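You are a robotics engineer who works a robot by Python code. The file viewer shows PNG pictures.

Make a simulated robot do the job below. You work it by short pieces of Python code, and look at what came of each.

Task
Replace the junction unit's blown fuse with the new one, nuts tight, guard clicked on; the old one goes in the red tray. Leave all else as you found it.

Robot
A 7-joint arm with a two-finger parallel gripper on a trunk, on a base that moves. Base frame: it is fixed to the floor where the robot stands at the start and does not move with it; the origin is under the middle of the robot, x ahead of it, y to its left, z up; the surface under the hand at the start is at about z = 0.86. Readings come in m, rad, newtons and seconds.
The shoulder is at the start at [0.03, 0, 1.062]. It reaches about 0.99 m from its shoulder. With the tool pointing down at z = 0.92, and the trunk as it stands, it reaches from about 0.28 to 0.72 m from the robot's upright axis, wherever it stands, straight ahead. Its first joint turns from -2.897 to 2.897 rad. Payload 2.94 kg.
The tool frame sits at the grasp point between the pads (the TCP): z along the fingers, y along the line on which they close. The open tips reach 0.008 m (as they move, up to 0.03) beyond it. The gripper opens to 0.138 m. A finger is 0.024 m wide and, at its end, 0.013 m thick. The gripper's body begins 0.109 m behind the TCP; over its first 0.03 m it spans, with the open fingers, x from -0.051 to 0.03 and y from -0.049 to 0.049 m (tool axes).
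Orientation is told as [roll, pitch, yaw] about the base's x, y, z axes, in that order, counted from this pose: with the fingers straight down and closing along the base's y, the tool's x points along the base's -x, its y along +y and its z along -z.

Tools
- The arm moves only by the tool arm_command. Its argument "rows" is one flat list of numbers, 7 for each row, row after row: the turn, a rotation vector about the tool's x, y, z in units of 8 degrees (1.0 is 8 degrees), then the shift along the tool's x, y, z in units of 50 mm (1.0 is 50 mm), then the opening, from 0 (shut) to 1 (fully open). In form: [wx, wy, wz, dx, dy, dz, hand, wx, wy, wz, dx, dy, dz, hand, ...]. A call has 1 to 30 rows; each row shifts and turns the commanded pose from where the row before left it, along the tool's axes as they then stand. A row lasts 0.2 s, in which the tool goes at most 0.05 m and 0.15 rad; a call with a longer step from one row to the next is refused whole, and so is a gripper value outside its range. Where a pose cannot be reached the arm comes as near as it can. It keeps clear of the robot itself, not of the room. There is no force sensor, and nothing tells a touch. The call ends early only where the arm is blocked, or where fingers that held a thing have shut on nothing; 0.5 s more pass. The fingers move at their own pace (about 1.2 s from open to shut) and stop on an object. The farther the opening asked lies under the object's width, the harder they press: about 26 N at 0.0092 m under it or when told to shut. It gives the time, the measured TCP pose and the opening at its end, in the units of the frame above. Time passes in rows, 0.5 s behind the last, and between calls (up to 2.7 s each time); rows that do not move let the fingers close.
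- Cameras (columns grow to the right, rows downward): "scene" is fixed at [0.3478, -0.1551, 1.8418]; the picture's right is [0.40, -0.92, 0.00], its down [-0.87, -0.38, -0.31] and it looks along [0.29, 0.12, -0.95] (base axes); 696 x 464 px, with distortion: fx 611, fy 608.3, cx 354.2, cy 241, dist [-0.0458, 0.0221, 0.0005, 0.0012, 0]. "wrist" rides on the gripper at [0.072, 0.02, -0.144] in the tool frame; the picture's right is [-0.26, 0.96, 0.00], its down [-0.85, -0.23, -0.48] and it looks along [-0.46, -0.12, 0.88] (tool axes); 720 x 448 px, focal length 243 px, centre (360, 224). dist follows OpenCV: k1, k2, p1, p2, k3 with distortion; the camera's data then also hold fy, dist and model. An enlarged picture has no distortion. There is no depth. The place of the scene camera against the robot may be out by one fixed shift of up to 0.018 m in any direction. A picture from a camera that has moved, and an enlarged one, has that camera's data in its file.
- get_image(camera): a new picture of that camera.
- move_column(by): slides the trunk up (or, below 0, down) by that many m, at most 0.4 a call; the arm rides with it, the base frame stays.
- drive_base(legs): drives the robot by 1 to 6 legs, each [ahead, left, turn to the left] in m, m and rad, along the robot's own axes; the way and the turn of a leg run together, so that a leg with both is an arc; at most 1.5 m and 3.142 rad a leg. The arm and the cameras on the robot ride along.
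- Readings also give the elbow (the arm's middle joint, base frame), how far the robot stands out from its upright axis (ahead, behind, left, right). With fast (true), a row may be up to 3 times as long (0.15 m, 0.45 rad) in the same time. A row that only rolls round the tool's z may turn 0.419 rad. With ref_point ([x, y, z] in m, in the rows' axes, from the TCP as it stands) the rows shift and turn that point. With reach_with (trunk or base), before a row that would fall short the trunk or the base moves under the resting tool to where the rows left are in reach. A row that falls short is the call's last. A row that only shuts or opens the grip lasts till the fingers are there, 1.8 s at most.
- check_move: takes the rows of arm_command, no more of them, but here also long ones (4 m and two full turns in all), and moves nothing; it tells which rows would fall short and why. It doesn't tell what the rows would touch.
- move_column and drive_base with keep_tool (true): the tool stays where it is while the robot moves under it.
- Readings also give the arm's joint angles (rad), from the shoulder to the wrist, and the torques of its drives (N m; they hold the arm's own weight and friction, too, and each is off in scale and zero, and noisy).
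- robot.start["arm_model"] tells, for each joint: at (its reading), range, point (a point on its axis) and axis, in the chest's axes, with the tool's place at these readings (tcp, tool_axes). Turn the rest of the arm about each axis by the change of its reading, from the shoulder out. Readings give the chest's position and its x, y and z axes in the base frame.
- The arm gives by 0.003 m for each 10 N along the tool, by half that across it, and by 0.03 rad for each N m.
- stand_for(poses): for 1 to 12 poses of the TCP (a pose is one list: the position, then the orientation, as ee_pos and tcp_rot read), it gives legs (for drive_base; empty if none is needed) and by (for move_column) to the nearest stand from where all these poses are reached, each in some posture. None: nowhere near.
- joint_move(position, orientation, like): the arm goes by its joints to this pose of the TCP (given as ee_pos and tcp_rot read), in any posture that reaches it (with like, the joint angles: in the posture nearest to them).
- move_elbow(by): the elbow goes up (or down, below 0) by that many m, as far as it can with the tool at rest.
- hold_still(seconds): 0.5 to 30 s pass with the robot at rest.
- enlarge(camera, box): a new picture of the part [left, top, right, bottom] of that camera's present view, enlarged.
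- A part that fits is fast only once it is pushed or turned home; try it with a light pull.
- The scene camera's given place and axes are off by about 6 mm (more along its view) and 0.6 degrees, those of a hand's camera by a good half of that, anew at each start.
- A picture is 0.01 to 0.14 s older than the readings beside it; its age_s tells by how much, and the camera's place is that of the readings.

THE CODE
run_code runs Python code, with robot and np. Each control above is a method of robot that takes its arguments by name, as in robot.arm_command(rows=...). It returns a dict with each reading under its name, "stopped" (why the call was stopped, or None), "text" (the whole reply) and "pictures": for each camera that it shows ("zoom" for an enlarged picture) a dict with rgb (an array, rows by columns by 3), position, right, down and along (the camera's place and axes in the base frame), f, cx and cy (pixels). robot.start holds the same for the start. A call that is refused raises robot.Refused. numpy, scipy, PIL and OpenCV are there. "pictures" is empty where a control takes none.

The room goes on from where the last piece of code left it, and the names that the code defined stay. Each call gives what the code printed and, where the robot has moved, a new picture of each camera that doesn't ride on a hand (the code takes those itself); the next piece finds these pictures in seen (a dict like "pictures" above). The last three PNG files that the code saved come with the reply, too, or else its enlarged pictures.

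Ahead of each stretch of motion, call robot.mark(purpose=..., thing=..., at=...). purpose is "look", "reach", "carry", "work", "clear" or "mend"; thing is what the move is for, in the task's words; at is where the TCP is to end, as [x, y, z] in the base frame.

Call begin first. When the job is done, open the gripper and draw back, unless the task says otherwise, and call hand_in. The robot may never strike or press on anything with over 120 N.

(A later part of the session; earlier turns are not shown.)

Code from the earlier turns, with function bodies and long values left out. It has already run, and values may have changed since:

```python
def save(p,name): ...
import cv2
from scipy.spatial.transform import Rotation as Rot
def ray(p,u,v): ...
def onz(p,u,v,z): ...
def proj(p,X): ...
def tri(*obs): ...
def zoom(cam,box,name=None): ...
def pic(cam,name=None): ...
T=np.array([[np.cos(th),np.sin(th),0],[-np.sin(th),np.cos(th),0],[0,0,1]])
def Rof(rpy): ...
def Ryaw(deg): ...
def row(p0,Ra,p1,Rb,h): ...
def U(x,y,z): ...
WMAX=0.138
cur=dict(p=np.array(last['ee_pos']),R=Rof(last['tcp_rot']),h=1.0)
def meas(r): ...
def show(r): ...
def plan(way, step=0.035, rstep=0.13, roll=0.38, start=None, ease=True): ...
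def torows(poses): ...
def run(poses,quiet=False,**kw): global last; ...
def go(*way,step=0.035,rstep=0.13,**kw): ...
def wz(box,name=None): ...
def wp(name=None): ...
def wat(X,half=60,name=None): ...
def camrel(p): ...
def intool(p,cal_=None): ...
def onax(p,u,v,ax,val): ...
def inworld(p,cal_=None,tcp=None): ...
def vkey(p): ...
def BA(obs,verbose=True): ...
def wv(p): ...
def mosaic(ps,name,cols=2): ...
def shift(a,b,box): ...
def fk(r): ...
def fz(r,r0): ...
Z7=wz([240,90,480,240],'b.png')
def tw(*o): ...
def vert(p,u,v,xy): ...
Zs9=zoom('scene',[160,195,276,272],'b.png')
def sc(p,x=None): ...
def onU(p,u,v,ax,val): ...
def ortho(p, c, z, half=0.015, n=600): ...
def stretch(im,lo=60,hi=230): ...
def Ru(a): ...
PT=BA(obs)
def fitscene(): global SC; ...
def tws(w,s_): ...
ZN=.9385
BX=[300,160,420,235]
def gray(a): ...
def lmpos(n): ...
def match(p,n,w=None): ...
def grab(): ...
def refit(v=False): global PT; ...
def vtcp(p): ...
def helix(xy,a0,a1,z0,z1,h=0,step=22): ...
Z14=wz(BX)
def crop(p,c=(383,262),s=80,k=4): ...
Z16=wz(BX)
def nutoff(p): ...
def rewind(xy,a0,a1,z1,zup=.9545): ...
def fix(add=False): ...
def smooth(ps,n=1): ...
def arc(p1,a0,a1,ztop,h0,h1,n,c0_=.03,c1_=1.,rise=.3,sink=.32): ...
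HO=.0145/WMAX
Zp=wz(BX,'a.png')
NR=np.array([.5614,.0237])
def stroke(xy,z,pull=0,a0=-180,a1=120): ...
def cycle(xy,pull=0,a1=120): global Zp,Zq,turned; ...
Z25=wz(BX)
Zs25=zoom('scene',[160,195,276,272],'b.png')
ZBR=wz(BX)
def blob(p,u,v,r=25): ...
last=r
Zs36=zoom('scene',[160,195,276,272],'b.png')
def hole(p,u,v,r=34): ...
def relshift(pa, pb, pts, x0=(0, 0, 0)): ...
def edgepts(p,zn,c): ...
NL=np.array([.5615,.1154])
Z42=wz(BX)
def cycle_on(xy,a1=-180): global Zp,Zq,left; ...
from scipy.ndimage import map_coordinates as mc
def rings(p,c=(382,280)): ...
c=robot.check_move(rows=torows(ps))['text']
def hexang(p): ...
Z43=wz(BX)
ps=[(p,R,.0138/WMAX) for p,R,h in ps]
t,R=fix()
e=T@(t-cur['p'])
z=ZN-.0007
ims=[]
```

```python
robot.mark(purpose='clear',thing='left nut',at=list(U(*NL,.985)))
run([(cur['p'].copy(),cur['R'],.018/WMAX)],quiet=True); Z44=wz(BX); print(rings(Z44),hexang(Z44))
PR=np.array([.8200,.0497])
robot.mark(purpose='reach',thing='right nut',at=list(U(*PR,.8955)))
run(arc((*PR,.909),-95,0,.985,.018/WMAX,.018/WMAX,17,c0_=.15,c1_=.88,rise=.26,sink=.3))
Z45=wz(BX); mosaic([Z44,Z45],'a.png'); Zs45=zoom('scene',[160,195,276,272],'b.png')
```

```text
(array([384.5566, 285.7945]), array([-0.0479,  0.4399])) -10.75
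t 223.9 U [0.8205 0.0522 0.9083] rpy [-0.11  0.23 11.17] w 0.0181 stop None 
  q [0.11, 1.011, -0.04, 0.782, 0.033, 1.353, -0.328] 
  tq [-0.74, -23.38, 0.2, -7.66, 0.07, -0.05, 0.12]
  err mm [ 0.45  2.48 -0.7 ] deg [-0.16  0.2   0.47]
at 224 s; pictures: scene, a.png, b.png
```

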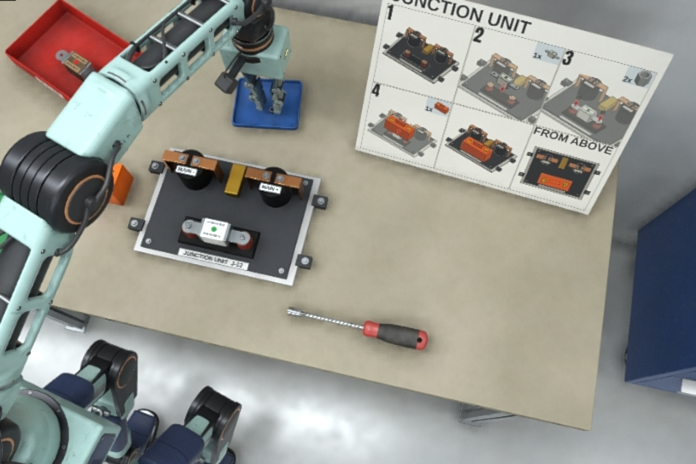

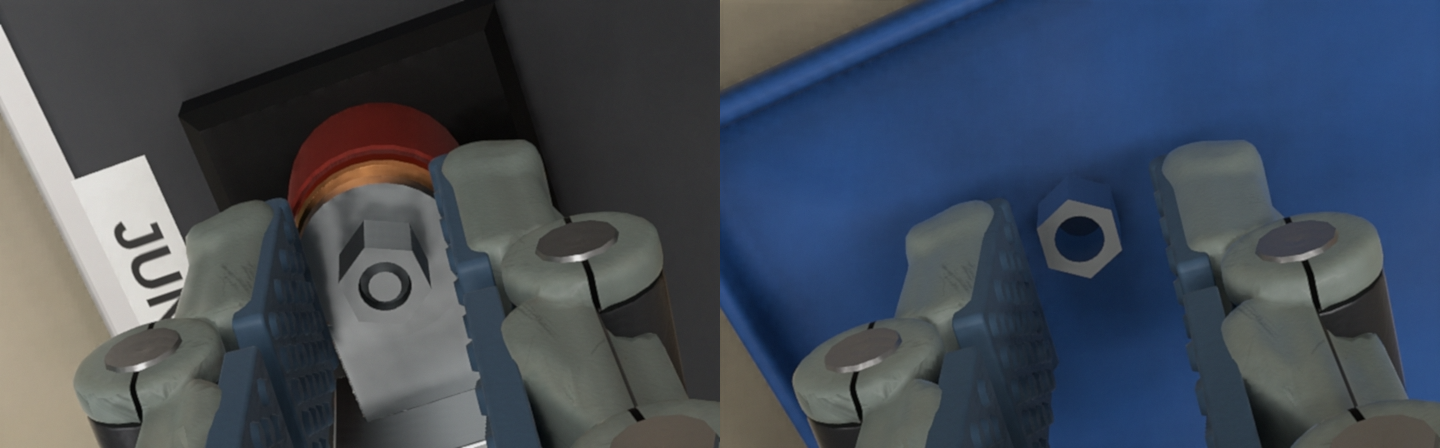

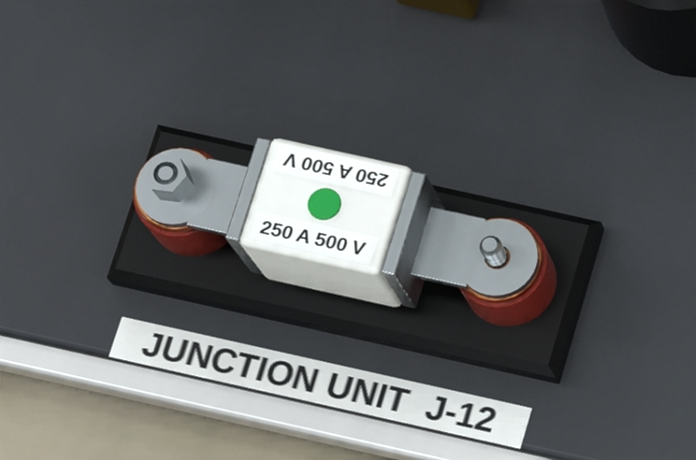

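```python
print('fuse shift px',shift(Zs36,Zs45,(255,145,400,265)),'old',shift(Zs9,Zs25,(255,145,400,265)))
def edgepts2(p,zn,c):
    A=cv2.GaussianBlur(p['rgb'].astype('float32'),(0,0),2); A=A[...,0]/(A.sum(2)+10); G=np.hypot(*np.gradient(A)); vv,uu=np.nonzero(G>.012); out=[]
    for u,v in zip(uu,vv):
        if u<30 or v<50 or u>705 or v>434: continue
        if np.hypot(u-c[0],v-c[1])<31: out+=[(u,v,zn)]*3
        elif (v<125 and u<400) or u<105: out.append((u,v,zn-.001))
    return out
hh=hole(Z45,359,239); print(hh); X0=onax(intool(Z45),*hh[:2],2,.9083-.8755); print(X0)
P25=edgepts2(Z25,.0218,(381.4,275.3)); d=relshift(Z25,Z45,P25,(X0-[0,0,.0218])*1e3); print(len(P25),relshift(Z25,ZBR,P25),d)
mosaic([Z42,Z16],'a.png')
```

```text
fuse shift px (array([2.4474, 0.1201]), 0.999) old (array([-0.0332, -0.0222]), 0.997)
[358.9549 238.6327  45.5168  49.4386]
[ 0.001  -0.0027  0.0328]
4209 [-0.2632  0.0095  1.3042] [ 0.0444 -2.8378 13.2118]
at 224 s; pictures: a.png
```

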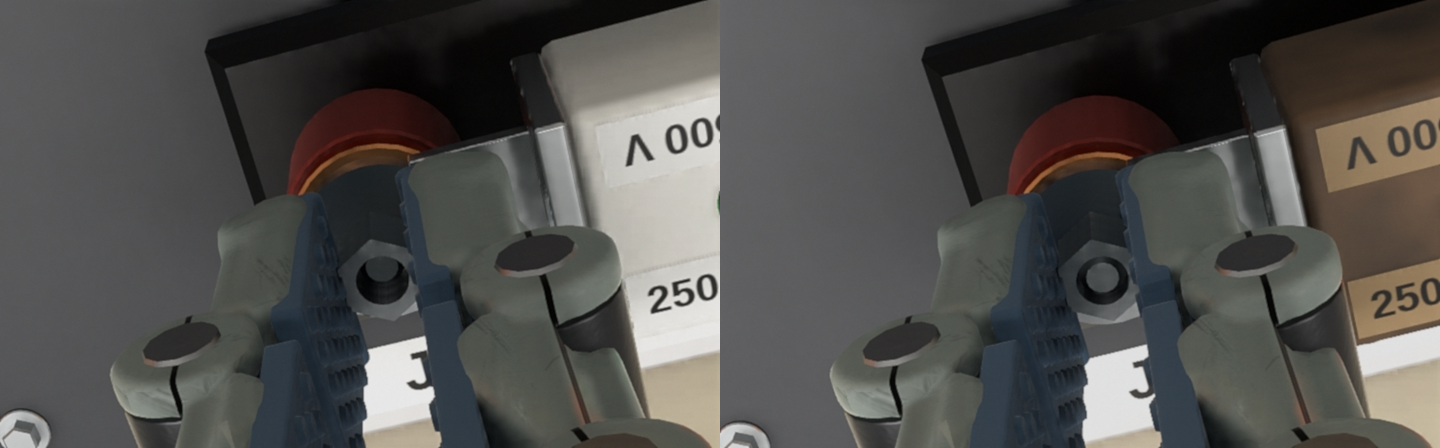

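```python
for p,uv,c in [(Z16,(533,130),(382.1,280.1)),(Z42,(535,127),(382.3,280.3)),(Z43,(464,91),(380.5,279.2))]:
    t_,R_=p['tcp']; C=onax(intool(p),*c,0,0); zc=C[2]-(.9235-(.9186+{id(Z16):.001,id(Z42):.0042,id(Z43):0}[id(p)])); print(T@R_@(onax(intool(p),*uv,2,zc)-C))
p0=cur['p'].copy(); dd=cur['R']@np.array([d[0],d[1],d[2]+1.5])*1e-3
run([(p0+dd*[a,a,b],Ru(0),.018/WMAX) for a,b in ((.9,.15),(1,.6),(1,1))])
Z46=wz(BX,'a.png'); d=relshift(Z25,Z46,P25,(0,0,-1.5)); print(hole(Z46,383,280),d)
```

```text
[ 0.0154 -0.0221  0.0038]
[ 0.0147 -0.0223  0.0006]
[ 0.0141 -0.0232  0.0049]
t 225.0 U [0.8196 0.0487 0.8933] rpy [-0.11  0.23 11.06] w 0.0181 stop None 
  q [0.113, 1.025, -0.04, 0.798, 0.033, 1.323, -0.332] 
  tq [-0.94, -23.29, 0.09, -7.55, 0.04, -0.01, 0.03]
  err mm [-0.37  1.81 -0.99] deg [-0.16  0.2   0.36]
[381.9169 280.9321  48.0707  52.9255] [ 0.2286  0.0612 -2.3206]
at 225 s; pictures: scene, a.png
```

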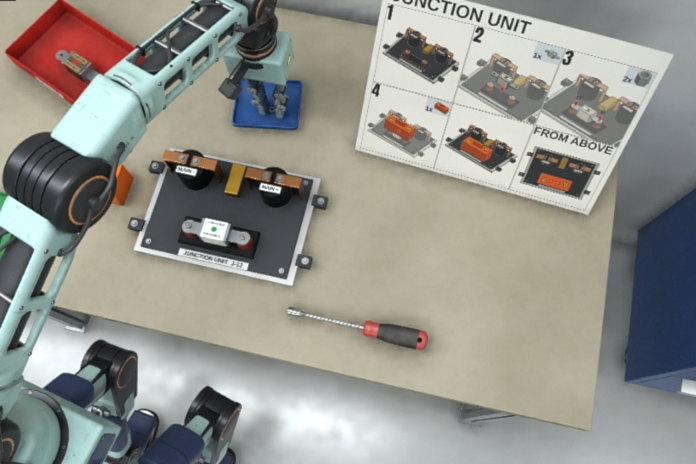

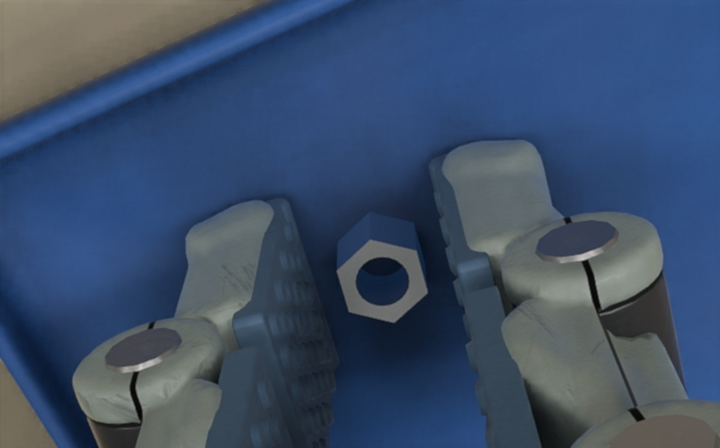

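```python
run([(cur['p'].copy(),cur['R'],0)]); Z47=wz(BX); print(hole(Z47,383,280),relshift(Z25,Z47,P25,(0,0,-1.5)))
assert .0095<last['width']<.0105
robot.mark(purpose='carry',thing='right nut',at=list(U(*NR,.943)))
cur['p']=cur['p']+U(0,.001,-.0005)
ps=arc((*NR,.953),0,132,.985,0,0,20,c0_=.1,c1_=.92,rise=.3,sink=.3)
c=robot.check_move(rows=torows(ps))['text']; print(c); assert 'every row' in c
run(ps); t,R=fix(True); print(T@(t-cur['p'])*1e3)
Z48=wz(BX,'a.png')
```

```text
t 225.7 U [0.8202 0.0487 0.8941] rpy [-0.11  0.23 11.06] w 0.0099 stop None 
  q [0.113, 1.028, -0.04, 0.791, 0.033, 1.326, -0.332] 
  tq [-0.61, -23.29, 0.02, -7.74, 0.05, 0.03, 0.06]
  err mm [ 0.24  1.8  -0.19] deg [-0.16  0.2   0.36]
[378.9785 274.0464  48.344   53.191 ] [ 1.0956 -0.0916 -1.9411]
every row is in reach
t 230.2 U [0.5615 0.0223 0.9528] rpy [  0.29  -0.06 142.78] w 0.0099 stop None 
  q [0.66, 0.318, 0.349, 1.873, -0.134, 0.976, -2.738] 
  tq [-0.85, -13.53, 1.34, -6.94, 0.08, -0.01, 0.1]
  err mm [ 0.11 -1.37 -0.2 ] deg [-0.19  0.22  0.08]
vision ['mainM', 'mainP', 'cFR'] 0.8 [0.561  0.0226 0.9529] [-0.17  0.27  0.1 ]
[-0.45   -1.0927 -0.0743]
at 230 s; pictures: scene, a.png
```

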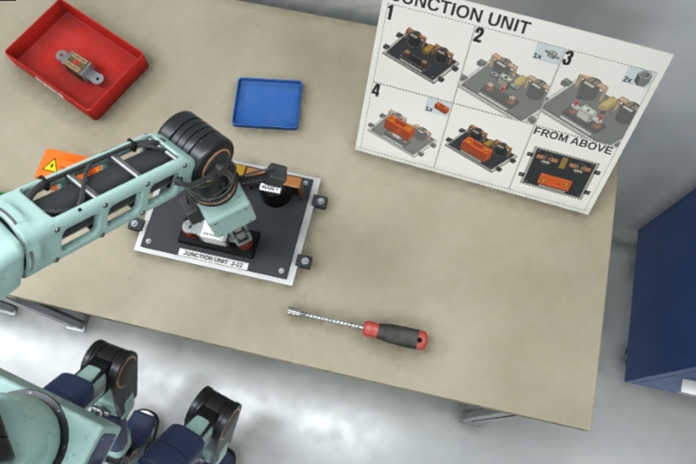

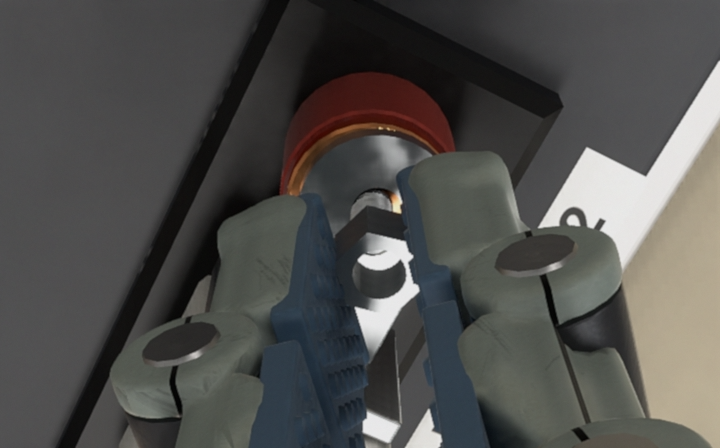

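```python
def topview(p,c,z=.9235,dz=0):
    t_,R_=p['tcp']; C=onax(intool(p),*c,0,0); tt_=U(*NL,.9186+dz)-R_@C
    im=ortho(inworld(p,None,(tt_,R_)),(NL[0],NL[1]-.012),z,.025,501).copy()
    for y in (22,23): cv2.line(im,(130+y*10,0),(130+y*10,60),(255,0,0),1); cv2.line(im,(130+y*10,440),(130+y*10,500),(255,0,0),1)
    return stretch(im,0,200)
mosaic([topview(Z16,(382.1,280.1),dz=.001),topview(Z42,(382.3,280.3),dz=.0042),topview(Zp,rings(Zp)[0],dz=.0008),topview(Zq,(382.8,284.7)),topview(Z43,(380.5,279.2)),topview(Z14,(382.3,281.2),dz=.0004)],'a.png',3)
```

```text
at 230 s; pictures: a.png
```

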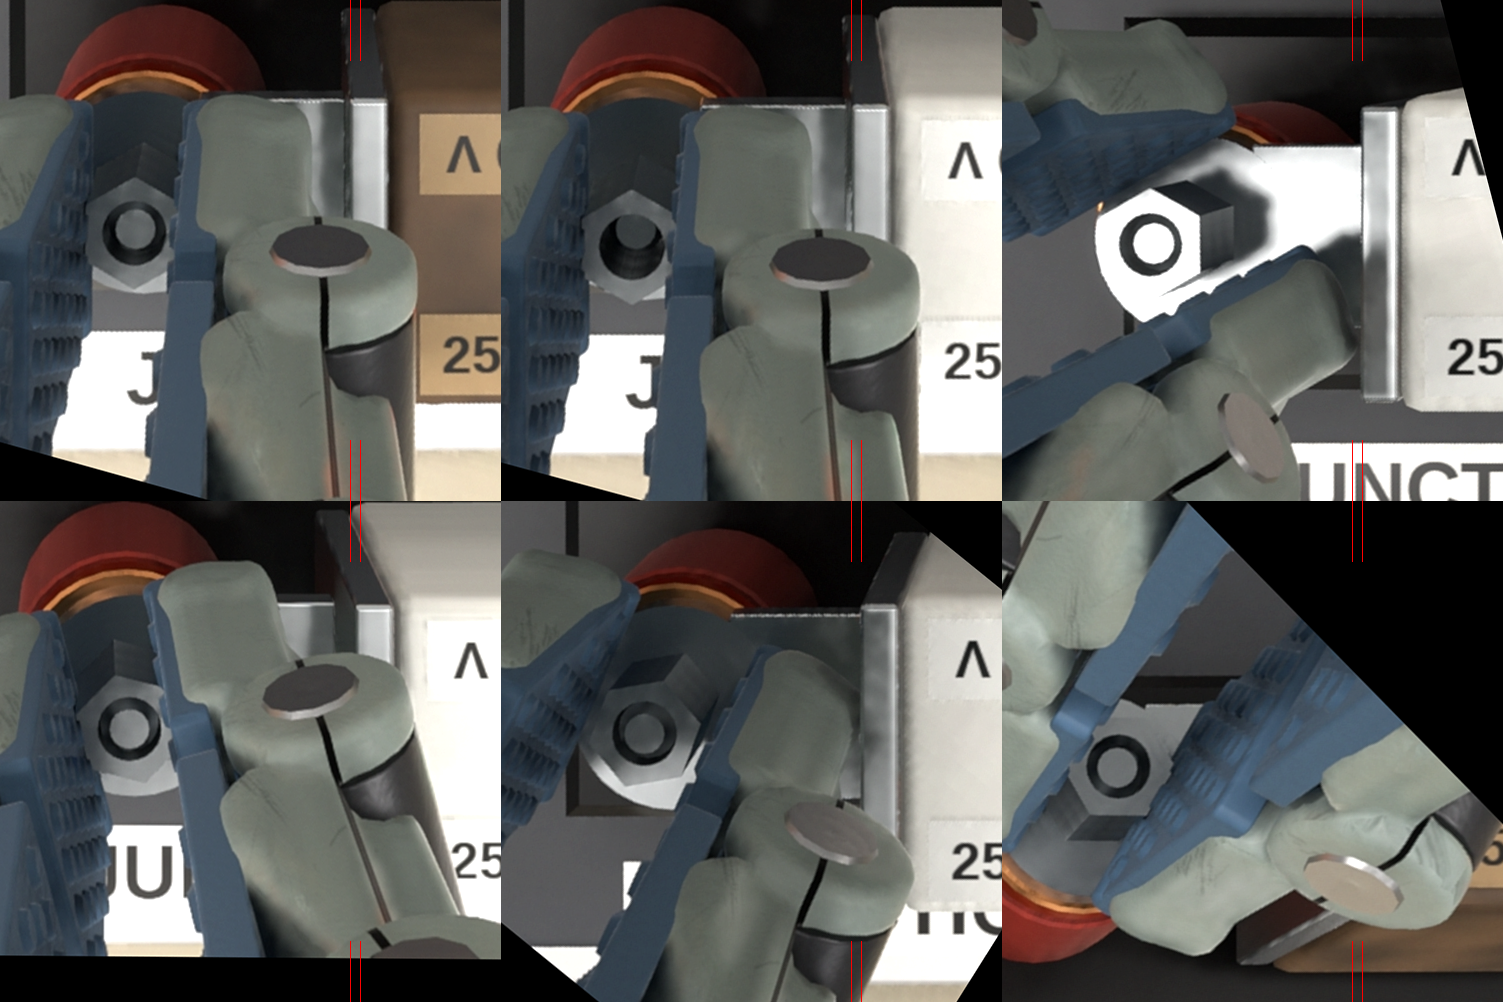

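```python
ECC=np.array([.0010,-.0001,0])
def atnut(xy,z,a,h=0,ecc=None):
    ecc=ECC if ecc is None else ecc
    return (U(*xy,z)-Ru(a)@ecc,Ru(a),h)
NR=np.array([.5613,.0238]); cur['p']=t.copy(); rB=last
run([atnut(NR,.9525,126),atnut(NR,.951,121),atnut(NR,.9485,121),atnut(NR,.9468,121)])
t,R=fix(); e=T@(t-cur['p']); print(e*1e3,fz(last,rB)); Z49=wz(BX)
if np.hypot(*e[:2])<.0009:
    cur['p']=(cur['p']+t)/2
    run([atnut(NR,z,121) for z in (.9451,.9436,.9421)])
    t,R=fix(); e=T@(t-cur['p']); print(e*1e3,fz(last,rB))
Z50=wz(BX); mosaic([stretch(crop(p,k=3),0,255) for p in (Z48,Z49,Z50)],'a.png',3); zoom('scene',[160,195,276,272],'b.png')
```

```text
t 231.3 U [0.5618 0.0249 0.9469] rpy [  0.23   0.   132.35] w 0.0099 stop None 
  q [0.628, 0.321, 0.318, 1.883, -0.126, 0.96, -2.559] 
  tq [-0.86, -13.35, 1.31, -6.97, -0.03, -0.03, 0.05]
  err mm [1.1  0.32 0.1 ] deg [-0.15  0.17  0.65]
vision ['mainM', 'mainP', 'jL', 'jR', 'cFL', 'cFR', 'cBR'] 12.3 [0.5612 0.0248 0.9472] [-0.17  0.19  0.5 ]
[0.5109 0.1765 0.3756] [ 0.2111 -0.1986 -0.4364]
t 232.3 U [0.5609 0.0259 0.9424] rpy [  0.4   -0.06 131.95] w 0.0099 stop None 
  q [0.627, 0.326, 0.314, 1.89, -0.127, 0.946, -2.55] 
  tq [-0.49, -14.13, 1.75, -7.64, 0.02, -0.16, 0.04]
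  err mm [0.16 1.31 0.3 ] deg [-0.22  0.34  0.25]
vision ['mainM', 'mainP', 'jL', 'jR', 'cFL', 'cFR', 'cBR'] 14.5 [0.5607 0.0248 0.9424] [-0.2   0.33  0.05]
[0.0336 0.2345 0.314 ] [ 0.5414 -0.3477  1.3168]
at 232 s; pictures: scene, a.png, b.png
```

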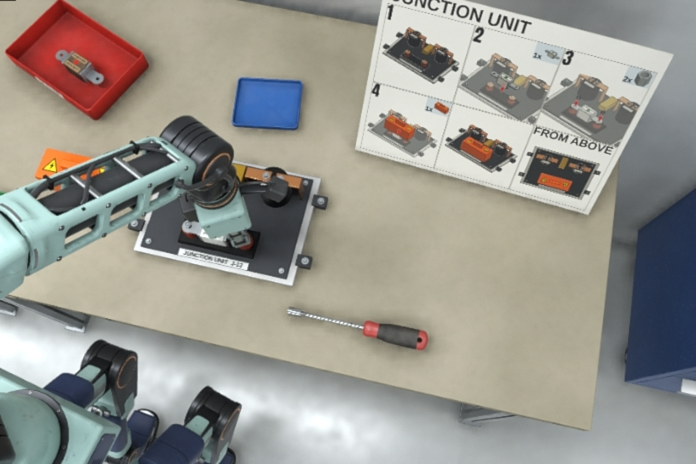

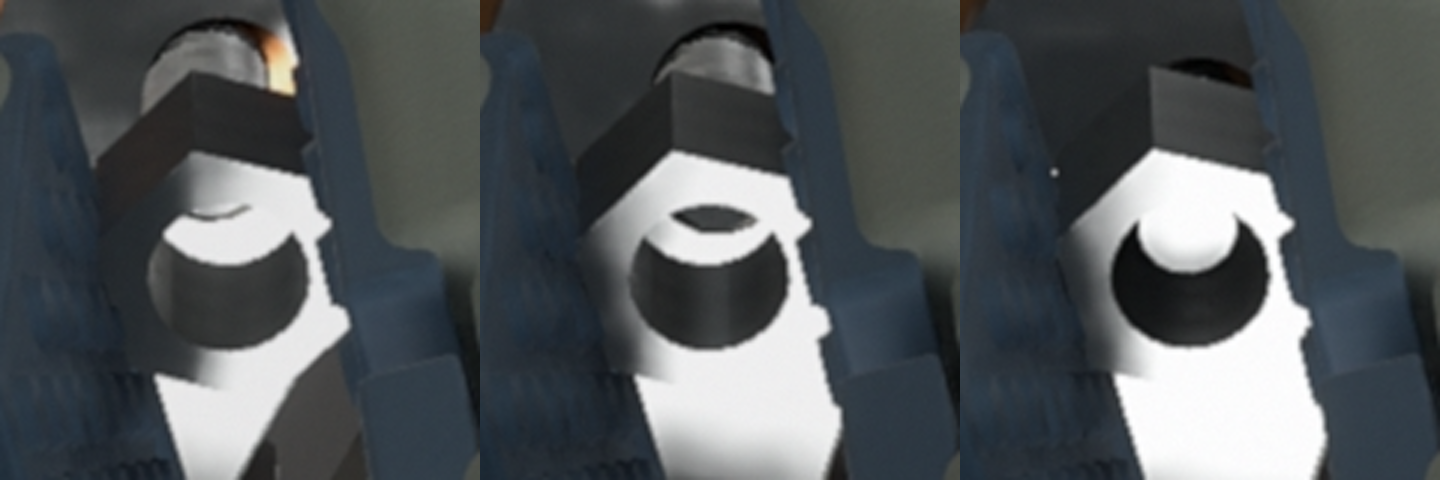

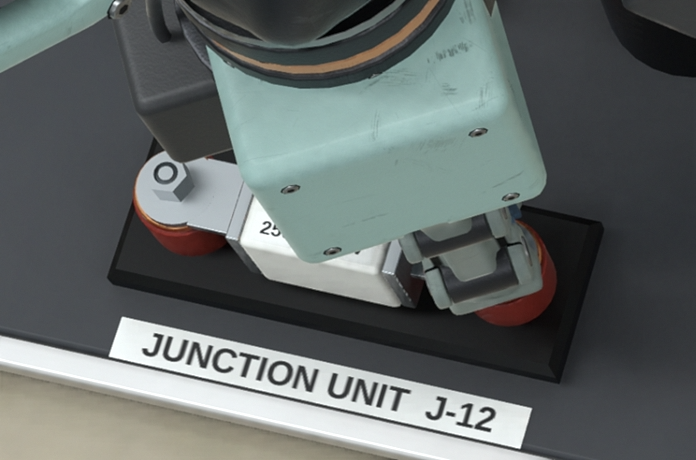

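```python
robot.mark(purpose='work',thing='right nut',at=list(U(*NR,ZN)))
def first(step):
    n=int(np.ceil(272/step))
    return [atnut(NR,.9412,121),atnut(NR,.9411,113),atnut(NR,.9411,105),atnut(NR,.9411,98)]+[atnut(NR,.9411-.0007*i/n,98-272*i/n) for i in range(1,n+1)]+[atnut(NR,.9437,-180)]
try: run(first(21))
except robot.Refused as e: print(e)
t,R=fix(); print(T@(t-cur['p'])*1e3); Z51=wz(BX); mosaic([stretch(crop(p,k=3),0,200) for p in (Z50,Z51,Z42)],'a.png',3); save(Z51,'b.png')
```

```text
t 236.2 U [0.5601 0.0238 0.9412] rpy [  -0.11    0.11 -168.85] w 0.0099 stop None 
  q [-0.178, 0.379, -0.661, 1.894, 0.283, 0.963, 2.339] 
  tq [-1.1, -13.96, -1.98, -8.17, 0.18, 0.17, 0.08]
  err mm [-0.24  0.13 -2.5 ] deg [ 0.13 -0.09  0.45]
vision ['mainM', 'mainP', 'jL', 'cFL', 'cFR'] 0.8 [0.5608 0.0235 0.9413] [ 0.09 -0.14  0.46]
[ 0.5103 -0.1724 -2.4074]
at 236 s; pictures: scene, a.png, b.png
```

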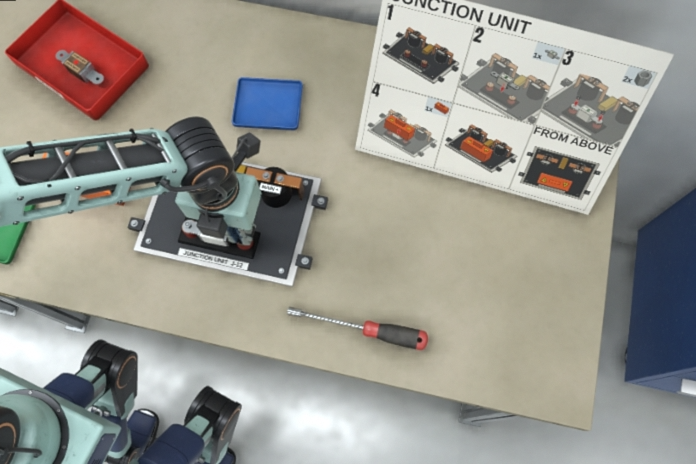

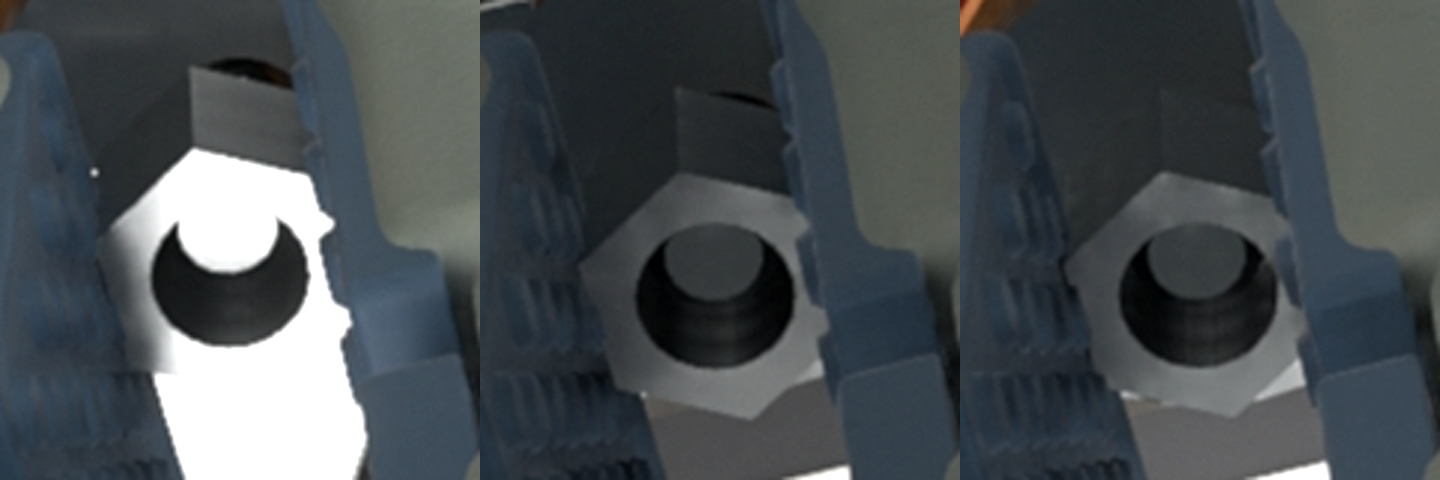

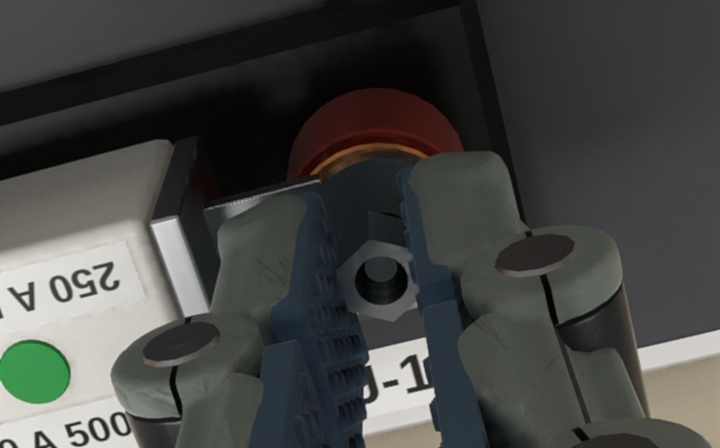

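```python
def rewind(xy,a0,a1,z1,zup=.959):
    ps=[(cur['p'].copy(),cur['R'],HO)]
    s=np.sign(a1-a0)
    ps+=[(U(*xy,zup-.005),Ru(a0),HO),(U(*xy,zup),Ru(a0+s*8),HO)]
    ps+=helix(xy,a0+s*8,a1-s*8,zup,zup,HO,step=23.8)
    ps+=[(U(*xy,zup-.006),Ru(a1),HO),(U(*xy,z1+.003),Ru(a1),HO),(U(*xy,z1),Ru(a1),HO)]
    return ps
HO=.0138/WMAX; NR=np.array([.5614,.0236])
left=1510
cycle_on(NR); mosaic([Zp,Zq],'a.png'); Zs52=zoom('scene',[160,195,276,272],'b.png'); print(shift(Zs45,Zs52,(215,215,260,275)))
```

```text
vision ['mainM', 'mainP', 'jL', 'jR', 'cFL', 'cFR', 'cBR'] 14.9 [0.5618 0.0233 0.9423] [-0.24  0.    0.15]
pre-grip err mm [ 0.3501 -0.3406 -0.416 ] [0.545, 0.321, 0.213, 1.888, -0.086, 0.939, -2.573]
t 244.0 U [0.561  0.0226 0.9411] rpy [  -0.11   -0.06 -169.25] w 0.01 stop None 
  q [-0.25, 0.407, -0.752, 1.89, 0.332, 0.976, 2.304] 
  tq [-1.22, -12.55, -1.09, -7.9, 0.66, -0.18, 0.12]
  err mm [-0.44 -0.96 -0.76] deg [0.1  0.08 0.05]
vision ['mainM', 'mainP', 'jL', 'cFL', 'cFR'] 3.9 [0.5611 0.0235 0.9411] [0.04 0.04 0.23]
left 1210 z err mm -0.7583631402777735
(array([-0.4597,  1.0579]), 0.862)
at 244 s; pictures: scene, a.png, b.png
```

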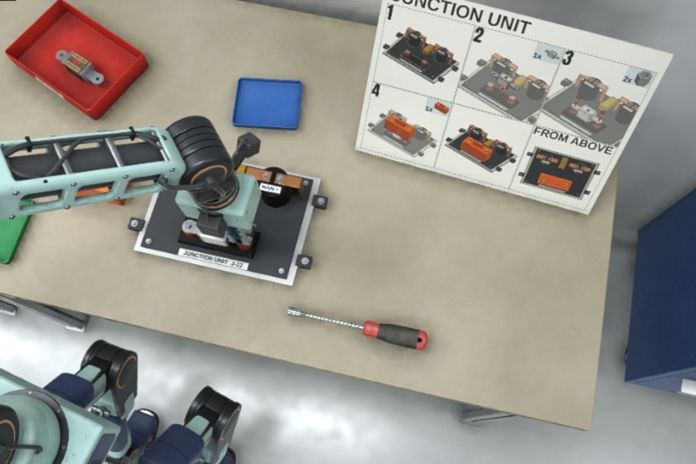

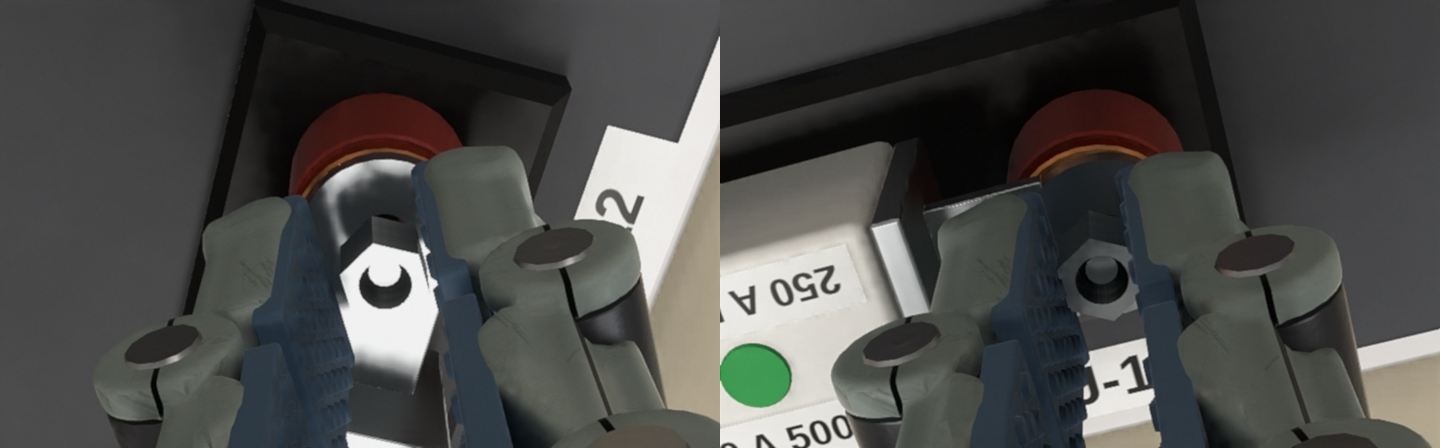

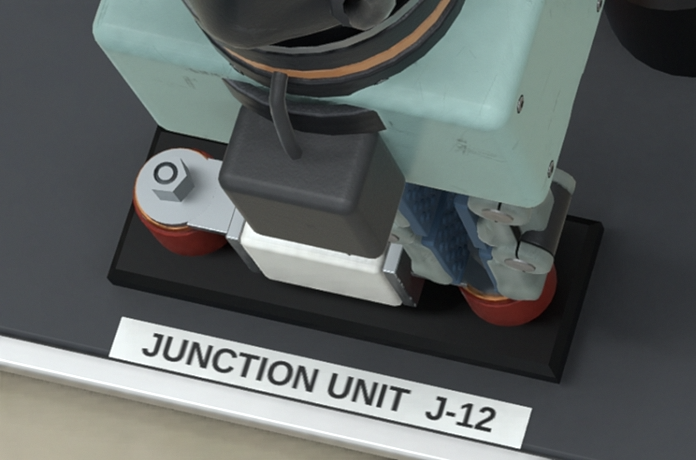

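```python
ims=[]
for k in range(3):
    cycle_on(NR); ims+=[Zp,Zq]; assert .0093<last['width']<.0105
print(rings(ims[3]),rings(Zq),hexang(Zq))
mosaic([stretch(crop(p,k=2),0,200) for p in ims],'a.png',4)
```

```text
vision ['mainM', 'mainP', 'jL', 'jR', 'cFL', 'cFR', 'cBR'] 13.3 [0.5613 0.0233 0.9409] [-0.13  0.06  0.32]
pre-grip err mm [-0.1069 -0.2856 -0.9222] [0.499, 0.323, 0.159, 1.89, -0.065, 0.937, -2.594]
t 251.9 U [0.5607 0.0238 0.9407] rpy [  -0.11    0.06 -169.08] w 0.0098 stop None 
  q [-0.297, 0.426, -0.817, 1.892, 0.375, 0.983, 2.265] 
  tq [-1.23, -12.53, -1.79, -6.36, 0.15, 0.05, 0.02]
  err mm [-0.73  0.22 -0.33] deg [ 0.12 -0.03  0.22]
vision ['mainM', 'mainP', 'cFL', 'cFR'] 1.1 [0.5615 0.0235 0.9405] [ 0.09 -0.1   0.24]
left 910 z err mm -0.4849305160292694
vision ['mainM', 'mainP', 'jL', 'jR', 'cFL', 'cFR', 'cBR'] 15.6 [0.5627 0.0234 0.9407] [0.22 0.14 0.28]
pre-grip err mm [ 1.2558 -0.2055 -0.3621] [0.429, 0.323, 0.075, 1.885, -0.026, 0.939, -2.625]
t 259.9 U [0.5609 0.0228 0.9395] rpy [   0.11   -0.17 -169.14] w 0.0101 stop None 
  q [-0.379, 0.473, -0.932, 1.89, 0.445, 1.005, 2.206] 
  tq [-0.14, -11.62, -2.49, -5.55, 0.13, -0.12, 0.04]
  err mm [-0.52 -0.84 -0.69] deg [-0.14  0.15  0.16]
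vision ['mainM', 'mainP', 'cFL', 'cFR'] 1.1 [0.5614 0.0236 0.9401] [-0.09  0.16  0.17]
left 610 z err mm -0.08125451213703005
vision ['mainM', 'mainP', 'jL', 'jR', 'cFL', 'cFR', 'cBR'] 14.1 [0.561  0.024  0.9397] [-0.01  0.12  0.26]
pre-grip err mm [-0.4246  0.3586 -0.4724] [0.372, 0.319, 0.009, 1.892, -0.003, 0.934, -2.646]
t 267.6 U [0.5601 0.0247 0.9394] rpy [  -0.11    0.   -169.19] w 0.0098 stop None 
  q [-0.431, 0.508, -1.012, 1.894, 0.506, 1.025, 2.155] 
  tq [-1.63, -10.93, -2.8, -6.36, 0.36, -0.19, 0.07]
  err mm [-1.27  1.13  0.04] deg [0.11 0.02 0.11]
vision ['mainM', 'mainP', 'cFL', 'cFR'] 2.6 [0.5609 0.0235 0.939 ] [ 0.07 -0.04  0.16]
left 310 z err mm -0.3803851238313172
(array([381.6727, 279.2699]), array([-0.0696, -5.2288])) (array([380.9559, 277.7048]), array([ 0.1042, -2.415 ])) 0.0
at 268 s; pictures: scene, a.png
```

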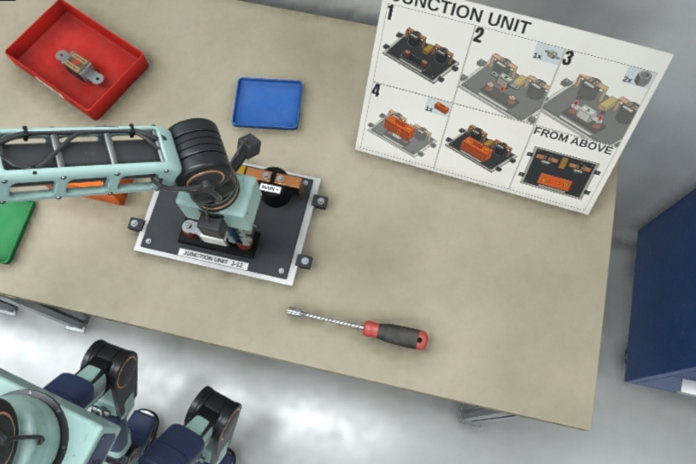

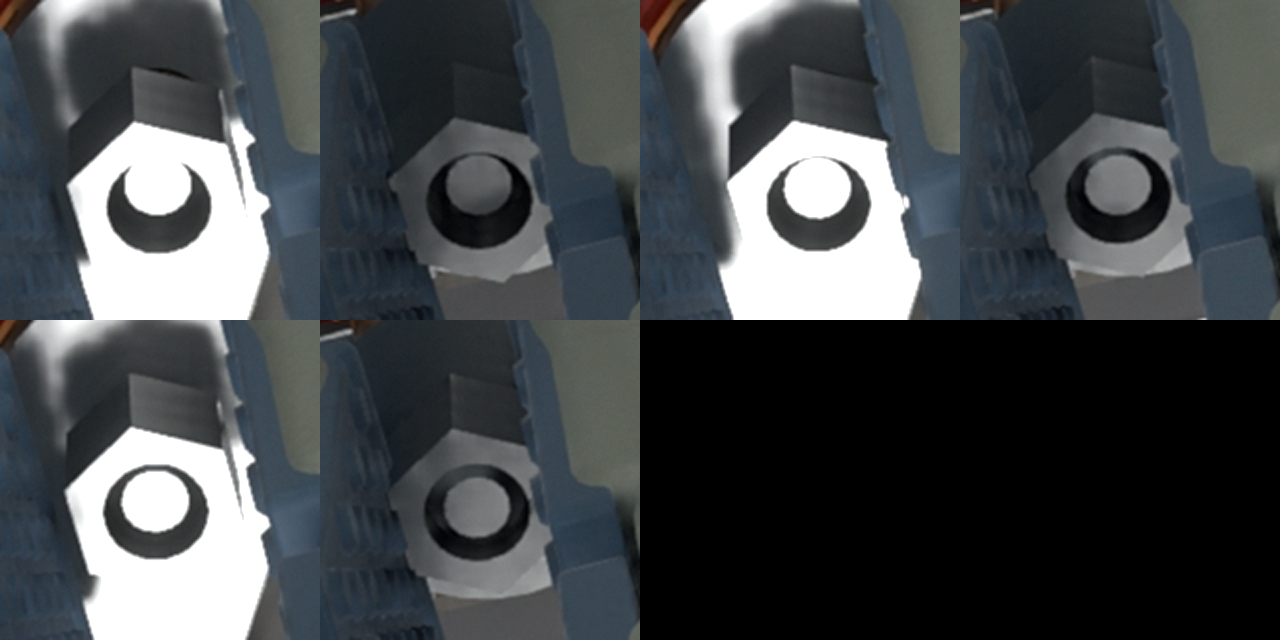

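```python
z=ZN+.0006
run(rewind(NR,-180,120,z),quiet=True); Zp=wz(BX); t,R=fix(); e=T@(t-cur['p']); print(e*1e3)
assert np.abs(e[:2]).max()<.0017 and abs(e[2])<.0025
cur['p']=(cur['p']+t)/2
run(stroke(NR,z,a0=120,a1=-176)+[(U(*NR,z-.0009),Ru(a),0) for a in (-187,-194,-199,-204)])
ims=[wz(BX)]; lag=hexang(ims[-1]); print(rings(ims[-1]),'lag',lag,'nut at',-204-lag); save(ims[0],'a.png')
```

```text
vision ['mainM', 'mainP', 'jL', 'jR', 'cFL', 'cFR', 'cBR'] 13.1 [0.5612 0.024  0.9387] [0.01 0.02 0.13]
[-0.1695  0.3946 -0.38  ]
t 276.5 U [0.5611 0.0245 0.9374] rpy [ -0.17   0.17 167.19] w 0.0104 stop None 
  q [-0.536, 0.618, -1.192, 1.901, 0.658, 1.084, 2.443] 
  tq [-0.53, -11.16, -4.81, -3.89, -0.4, 0.16, 0.27]
  err mm [-0.29  0.95 -0.8 ] deg [ 0.13 -0.21  0.49]
(array([381.3561, 280.0592]), array([0.1333, 0.4814])) lag -3.75 nut at -200.25
at 276 s; pictures: scene, a.png
```

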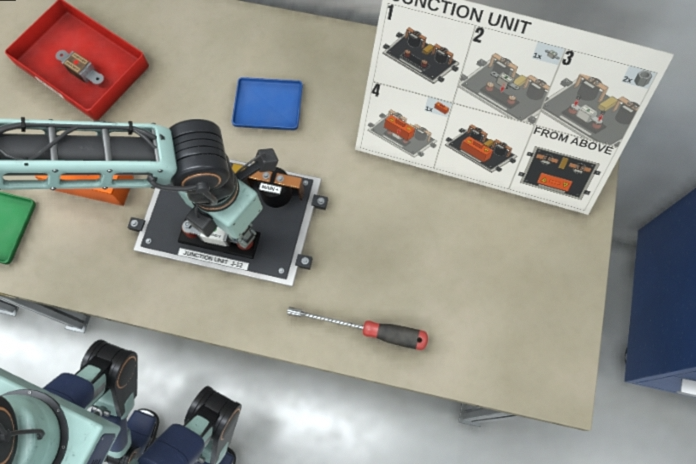

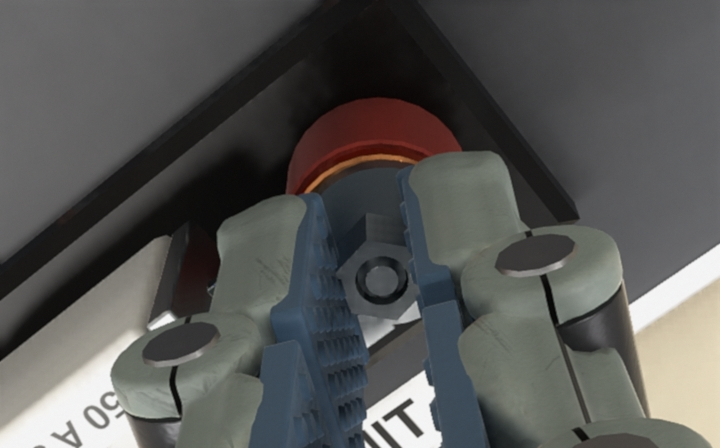

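```python
run([(U(*NR,z-.0005),Ru(a),0) for a in (-208,-212)])
ims.append(wz(BX)); lag=hexang(ims[-1]); print(rings(ims[-1]),'lag',lag,'nut at',-212-lag); mosaic(ims,'a.png'); Zs53=zoom('scene',[160,195,276,272],'b.png')
```

```text
t 277.2 U [0.5612 0.0246 0.9375] rpy [  0.11  -0.06 159.51] w 0.0107 stop None 
  q [-0.552, 0.641, -1.22, 1.897, 0.681, 1.101, 2.56] 
  tq [-0.39, -11.3, -5.42, -4.78, -0.28, 0.22, 0.26]
  err mm [-0.17  1.03 -1.1 ] deg [-0.09  0.09  0.81]
(array([381.2582, 279.5432]), array([0.1672, 0.4595])) lag -8.25 nut at -203.75
at 277 s; pictures: scene, a.png, b.png
```

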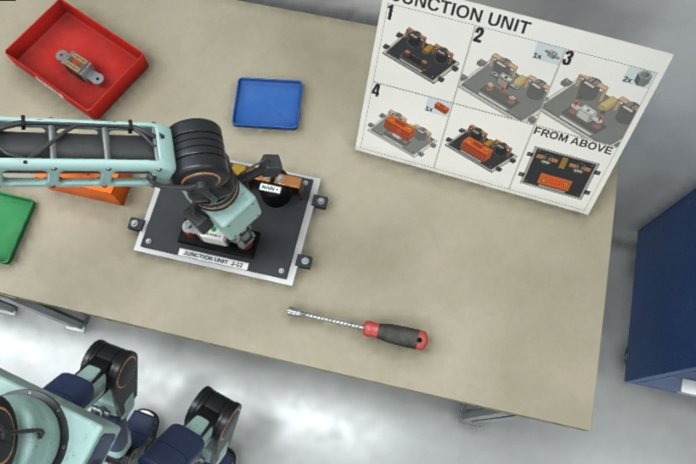

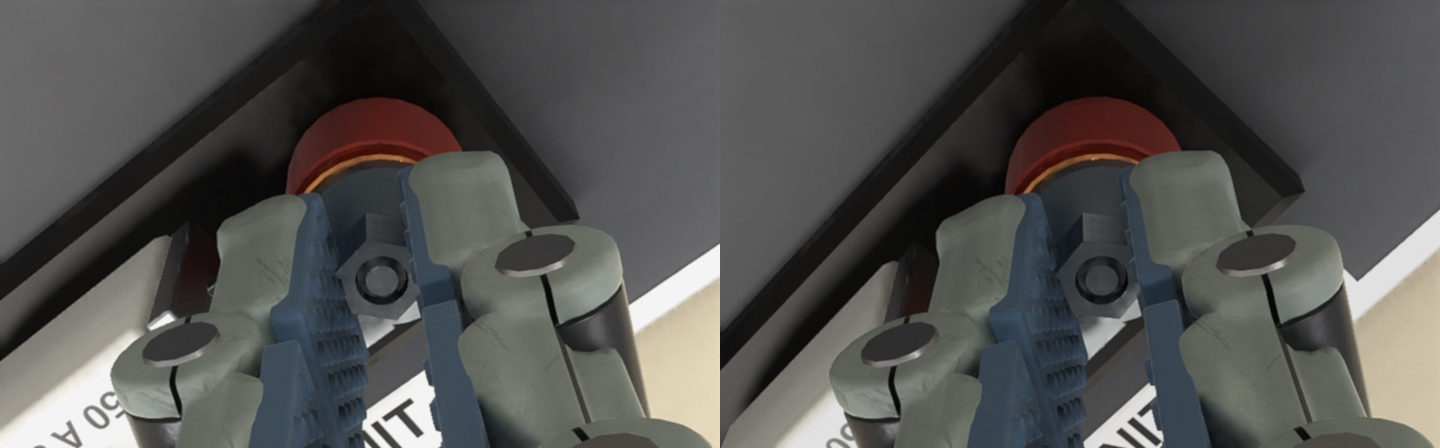

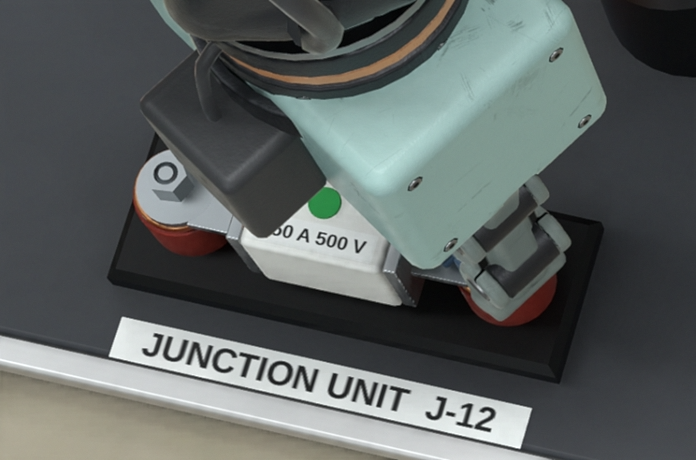

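```python
robot.mark(purpose='clear',thing='right nut',at=list(U(*NR,.99)))
hh_=.0138/WMAX; xy=NR+[0,-.0006]
run([(U(*xy,z-.0003),Ru(-211),hh_),(U(*xy,z-.0003),Ru(-211),hh_)],quiet=True); Z54=wz(BX); print(last['width'],rings(Z54),-211-hexang(Z54))
GQ=np.array([.6128,.3245])
robot.mark(purpose='reach',thing='guard',at=list(U(*GQ,.909)))
ps=arc((*GQ,.972),-211,-90,1.0,hh_,.078/WMAX,20,c0_=.14,c1_=.92,rise=.3,sink=.15)
c=robot.check_move(rows=torows(ps))['text']; print(c); assert 'every row' in c
run(ps); print(last['elbow'])
Z55=wz([240,90,480,240],'a.png'); Zs55=zoom('scene',[160,195,276,272],'b.png')
mosaic([stretch(ortho(sc(Zs55),(.5615,.1154),.918)),stretch(ortho(sc(Zs55),(.5615,.0239),.918))],'c.png')
```

```text
0.0134 (array([371.7171, 284.607 ]), array([0.2477, 1.1765])) -202.75
every row is in reach
t 282.4 U [0.6119 0.3252 0.9708] rpy [  0.17  -0.17 -78.9 ] w 0.0785 stop None 
  q [-1.031, 0.342, -0.824, 1.887, 0.288, 1.035, 1.471] 
  tq [-1.08, -11.57, -2.11, -6.66, 0.0, -0.1, 0.1]
  err mm [-0.87  0.74 -1.2 ] deg [-0.14 -0.2   0.4 ]
[0.226, 0.3951, 1.3924]
at 282 s; pictures: scene, a.png, b.png, c.png
```

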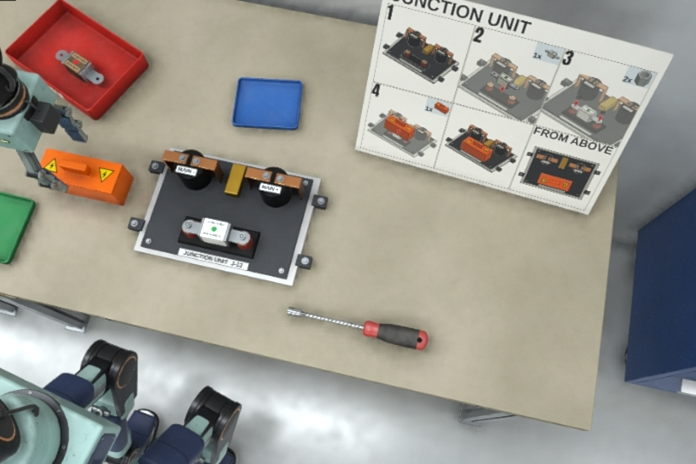

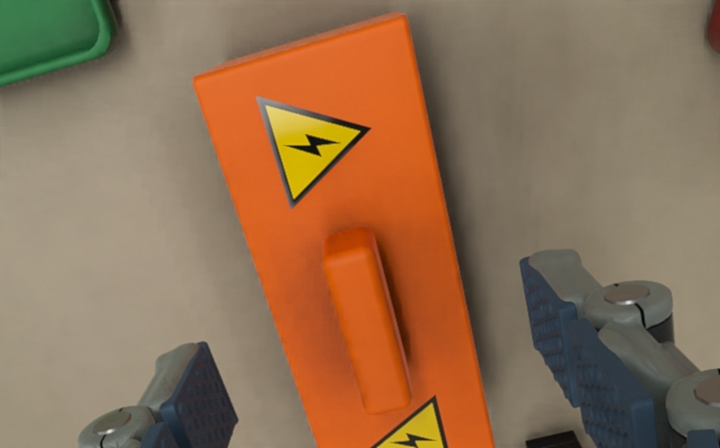

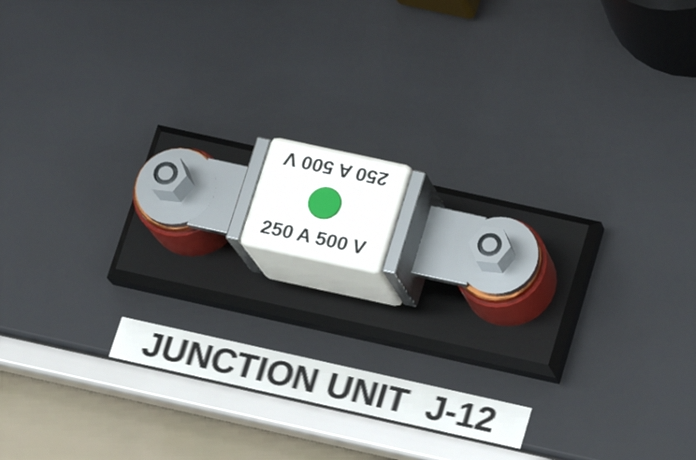

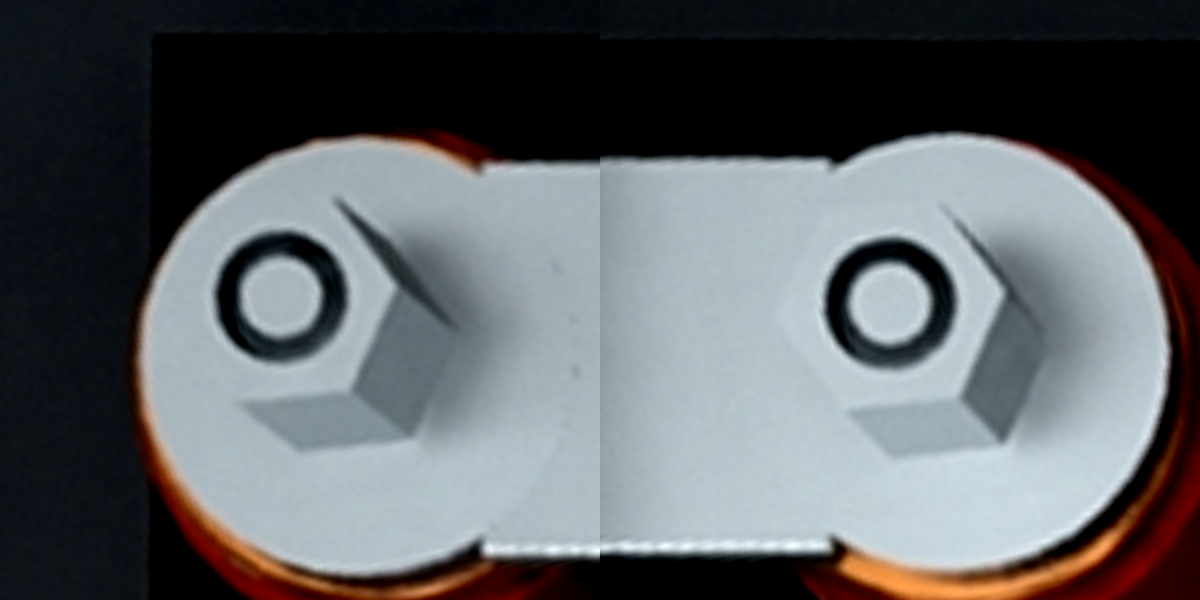

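```python
t7,R7=vtcp(Z7); print('seat grip',T@t7,np.degrees(T@Rot.from_matrix(R7@Ru(-90).T).as_rotvec()))
zt=.936
G7=np.array([R7.T@(onz(wv(Z7),u,v,zt)-t7) for u,v in [(206,134),(378,177),(263,293)]]); print(G7,[T@(t7+R7@g) for g in G7])
print('as found',[T@PT[n] for n in ('t2','t3','t1','t5')])
for z_ in (.921,.923,.925):
    Q=np.array([T@onz(wv(Z55),u,v,z_) for u,v in [(256,96),(371,128),(292,208),(435,395)]]); print(z_,Q[:,:2].ravel(),np.linalg.norm(Q[0]-Q[3]),np.linalg.norm(PT['t2']-PT['t5']))
```

```text
seat grip [0.5611 0.0698 0.9209] [ 0.0533 -0.0705 -0.0553]
[[ 0.0617 -0.0132 -0.015 ]
 [ 0.0472  0.013  -0.015 ]
 [ 0.0324 -0.0131 -0.015 ]] [array([0.548 , 0.1314, 0.936 ]), array([0.5741, 0.1169, 0.936 ]), array([0.548 , 0.1022, 0.936 ])]
as found [array([0.5488, 0.131 , 0.9362]), array([0.5744, 0.1166, 0.9354]), array([0.549 , 0.1026, 0.9369]), array([0.5742, 0.0364, 0.9344])]
0.921 [0.5989 0.3857 0.6245 0.3712 0.5992 0.3571 0.6242 0.292 ] 0.09712598304307316 0.09798112124274085
0.923 [0.5992 0.3859 0.6245 0.3715 0.5995 0.3576 0.6242 0.2931] 0.09612240413704631 0.09798112124274085
0.925 [0.5995 0.386  0.6245 0.3718 0.5998 0.358  0.6242 0.2942] 0.09511882523101946 0.09798112124274085
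at 282 s; pictures: none, as the robot has not moved
```

```python
cur['p']=meas(last)[0].copy(); GQ=np.array([.6116,.3250])
run([(U(*GQ,z_),Ru(-90),.076/WMAX) for z_ in (.962,.94,.919,.9078)]+[(U(*GQ,.9078),Ru(-90),0)])
Z56=wz([240,90,480,240]); W56=wp(); mosaic([Z7,Z56],'a.png'); print(shift(Z7,Z56,(200,125,385,300)))
Z56f=wz([330,250,450,325],'b.png')
```

```text
t 284.6 U [0.611  0.324  0.9073] rpy [  0.17  -0.06 -78.9 ] w 0.0552 stop None 
  q [-0.983, 0.449, -0.778, 1.969, 0.401, 0.881, 1.375] 
  tq [-0.46, -12.45, -2.26, -6.3, 0.15, 0.11, -0.04]
  err mm [-0.62 -1.   -0.5 ] deg [-0.02 -0.18  0.4 ]
(array([ 4.0743, -2.029 ]), 0.982)
at 285 s; pictures: scene, a.png, b.png
```

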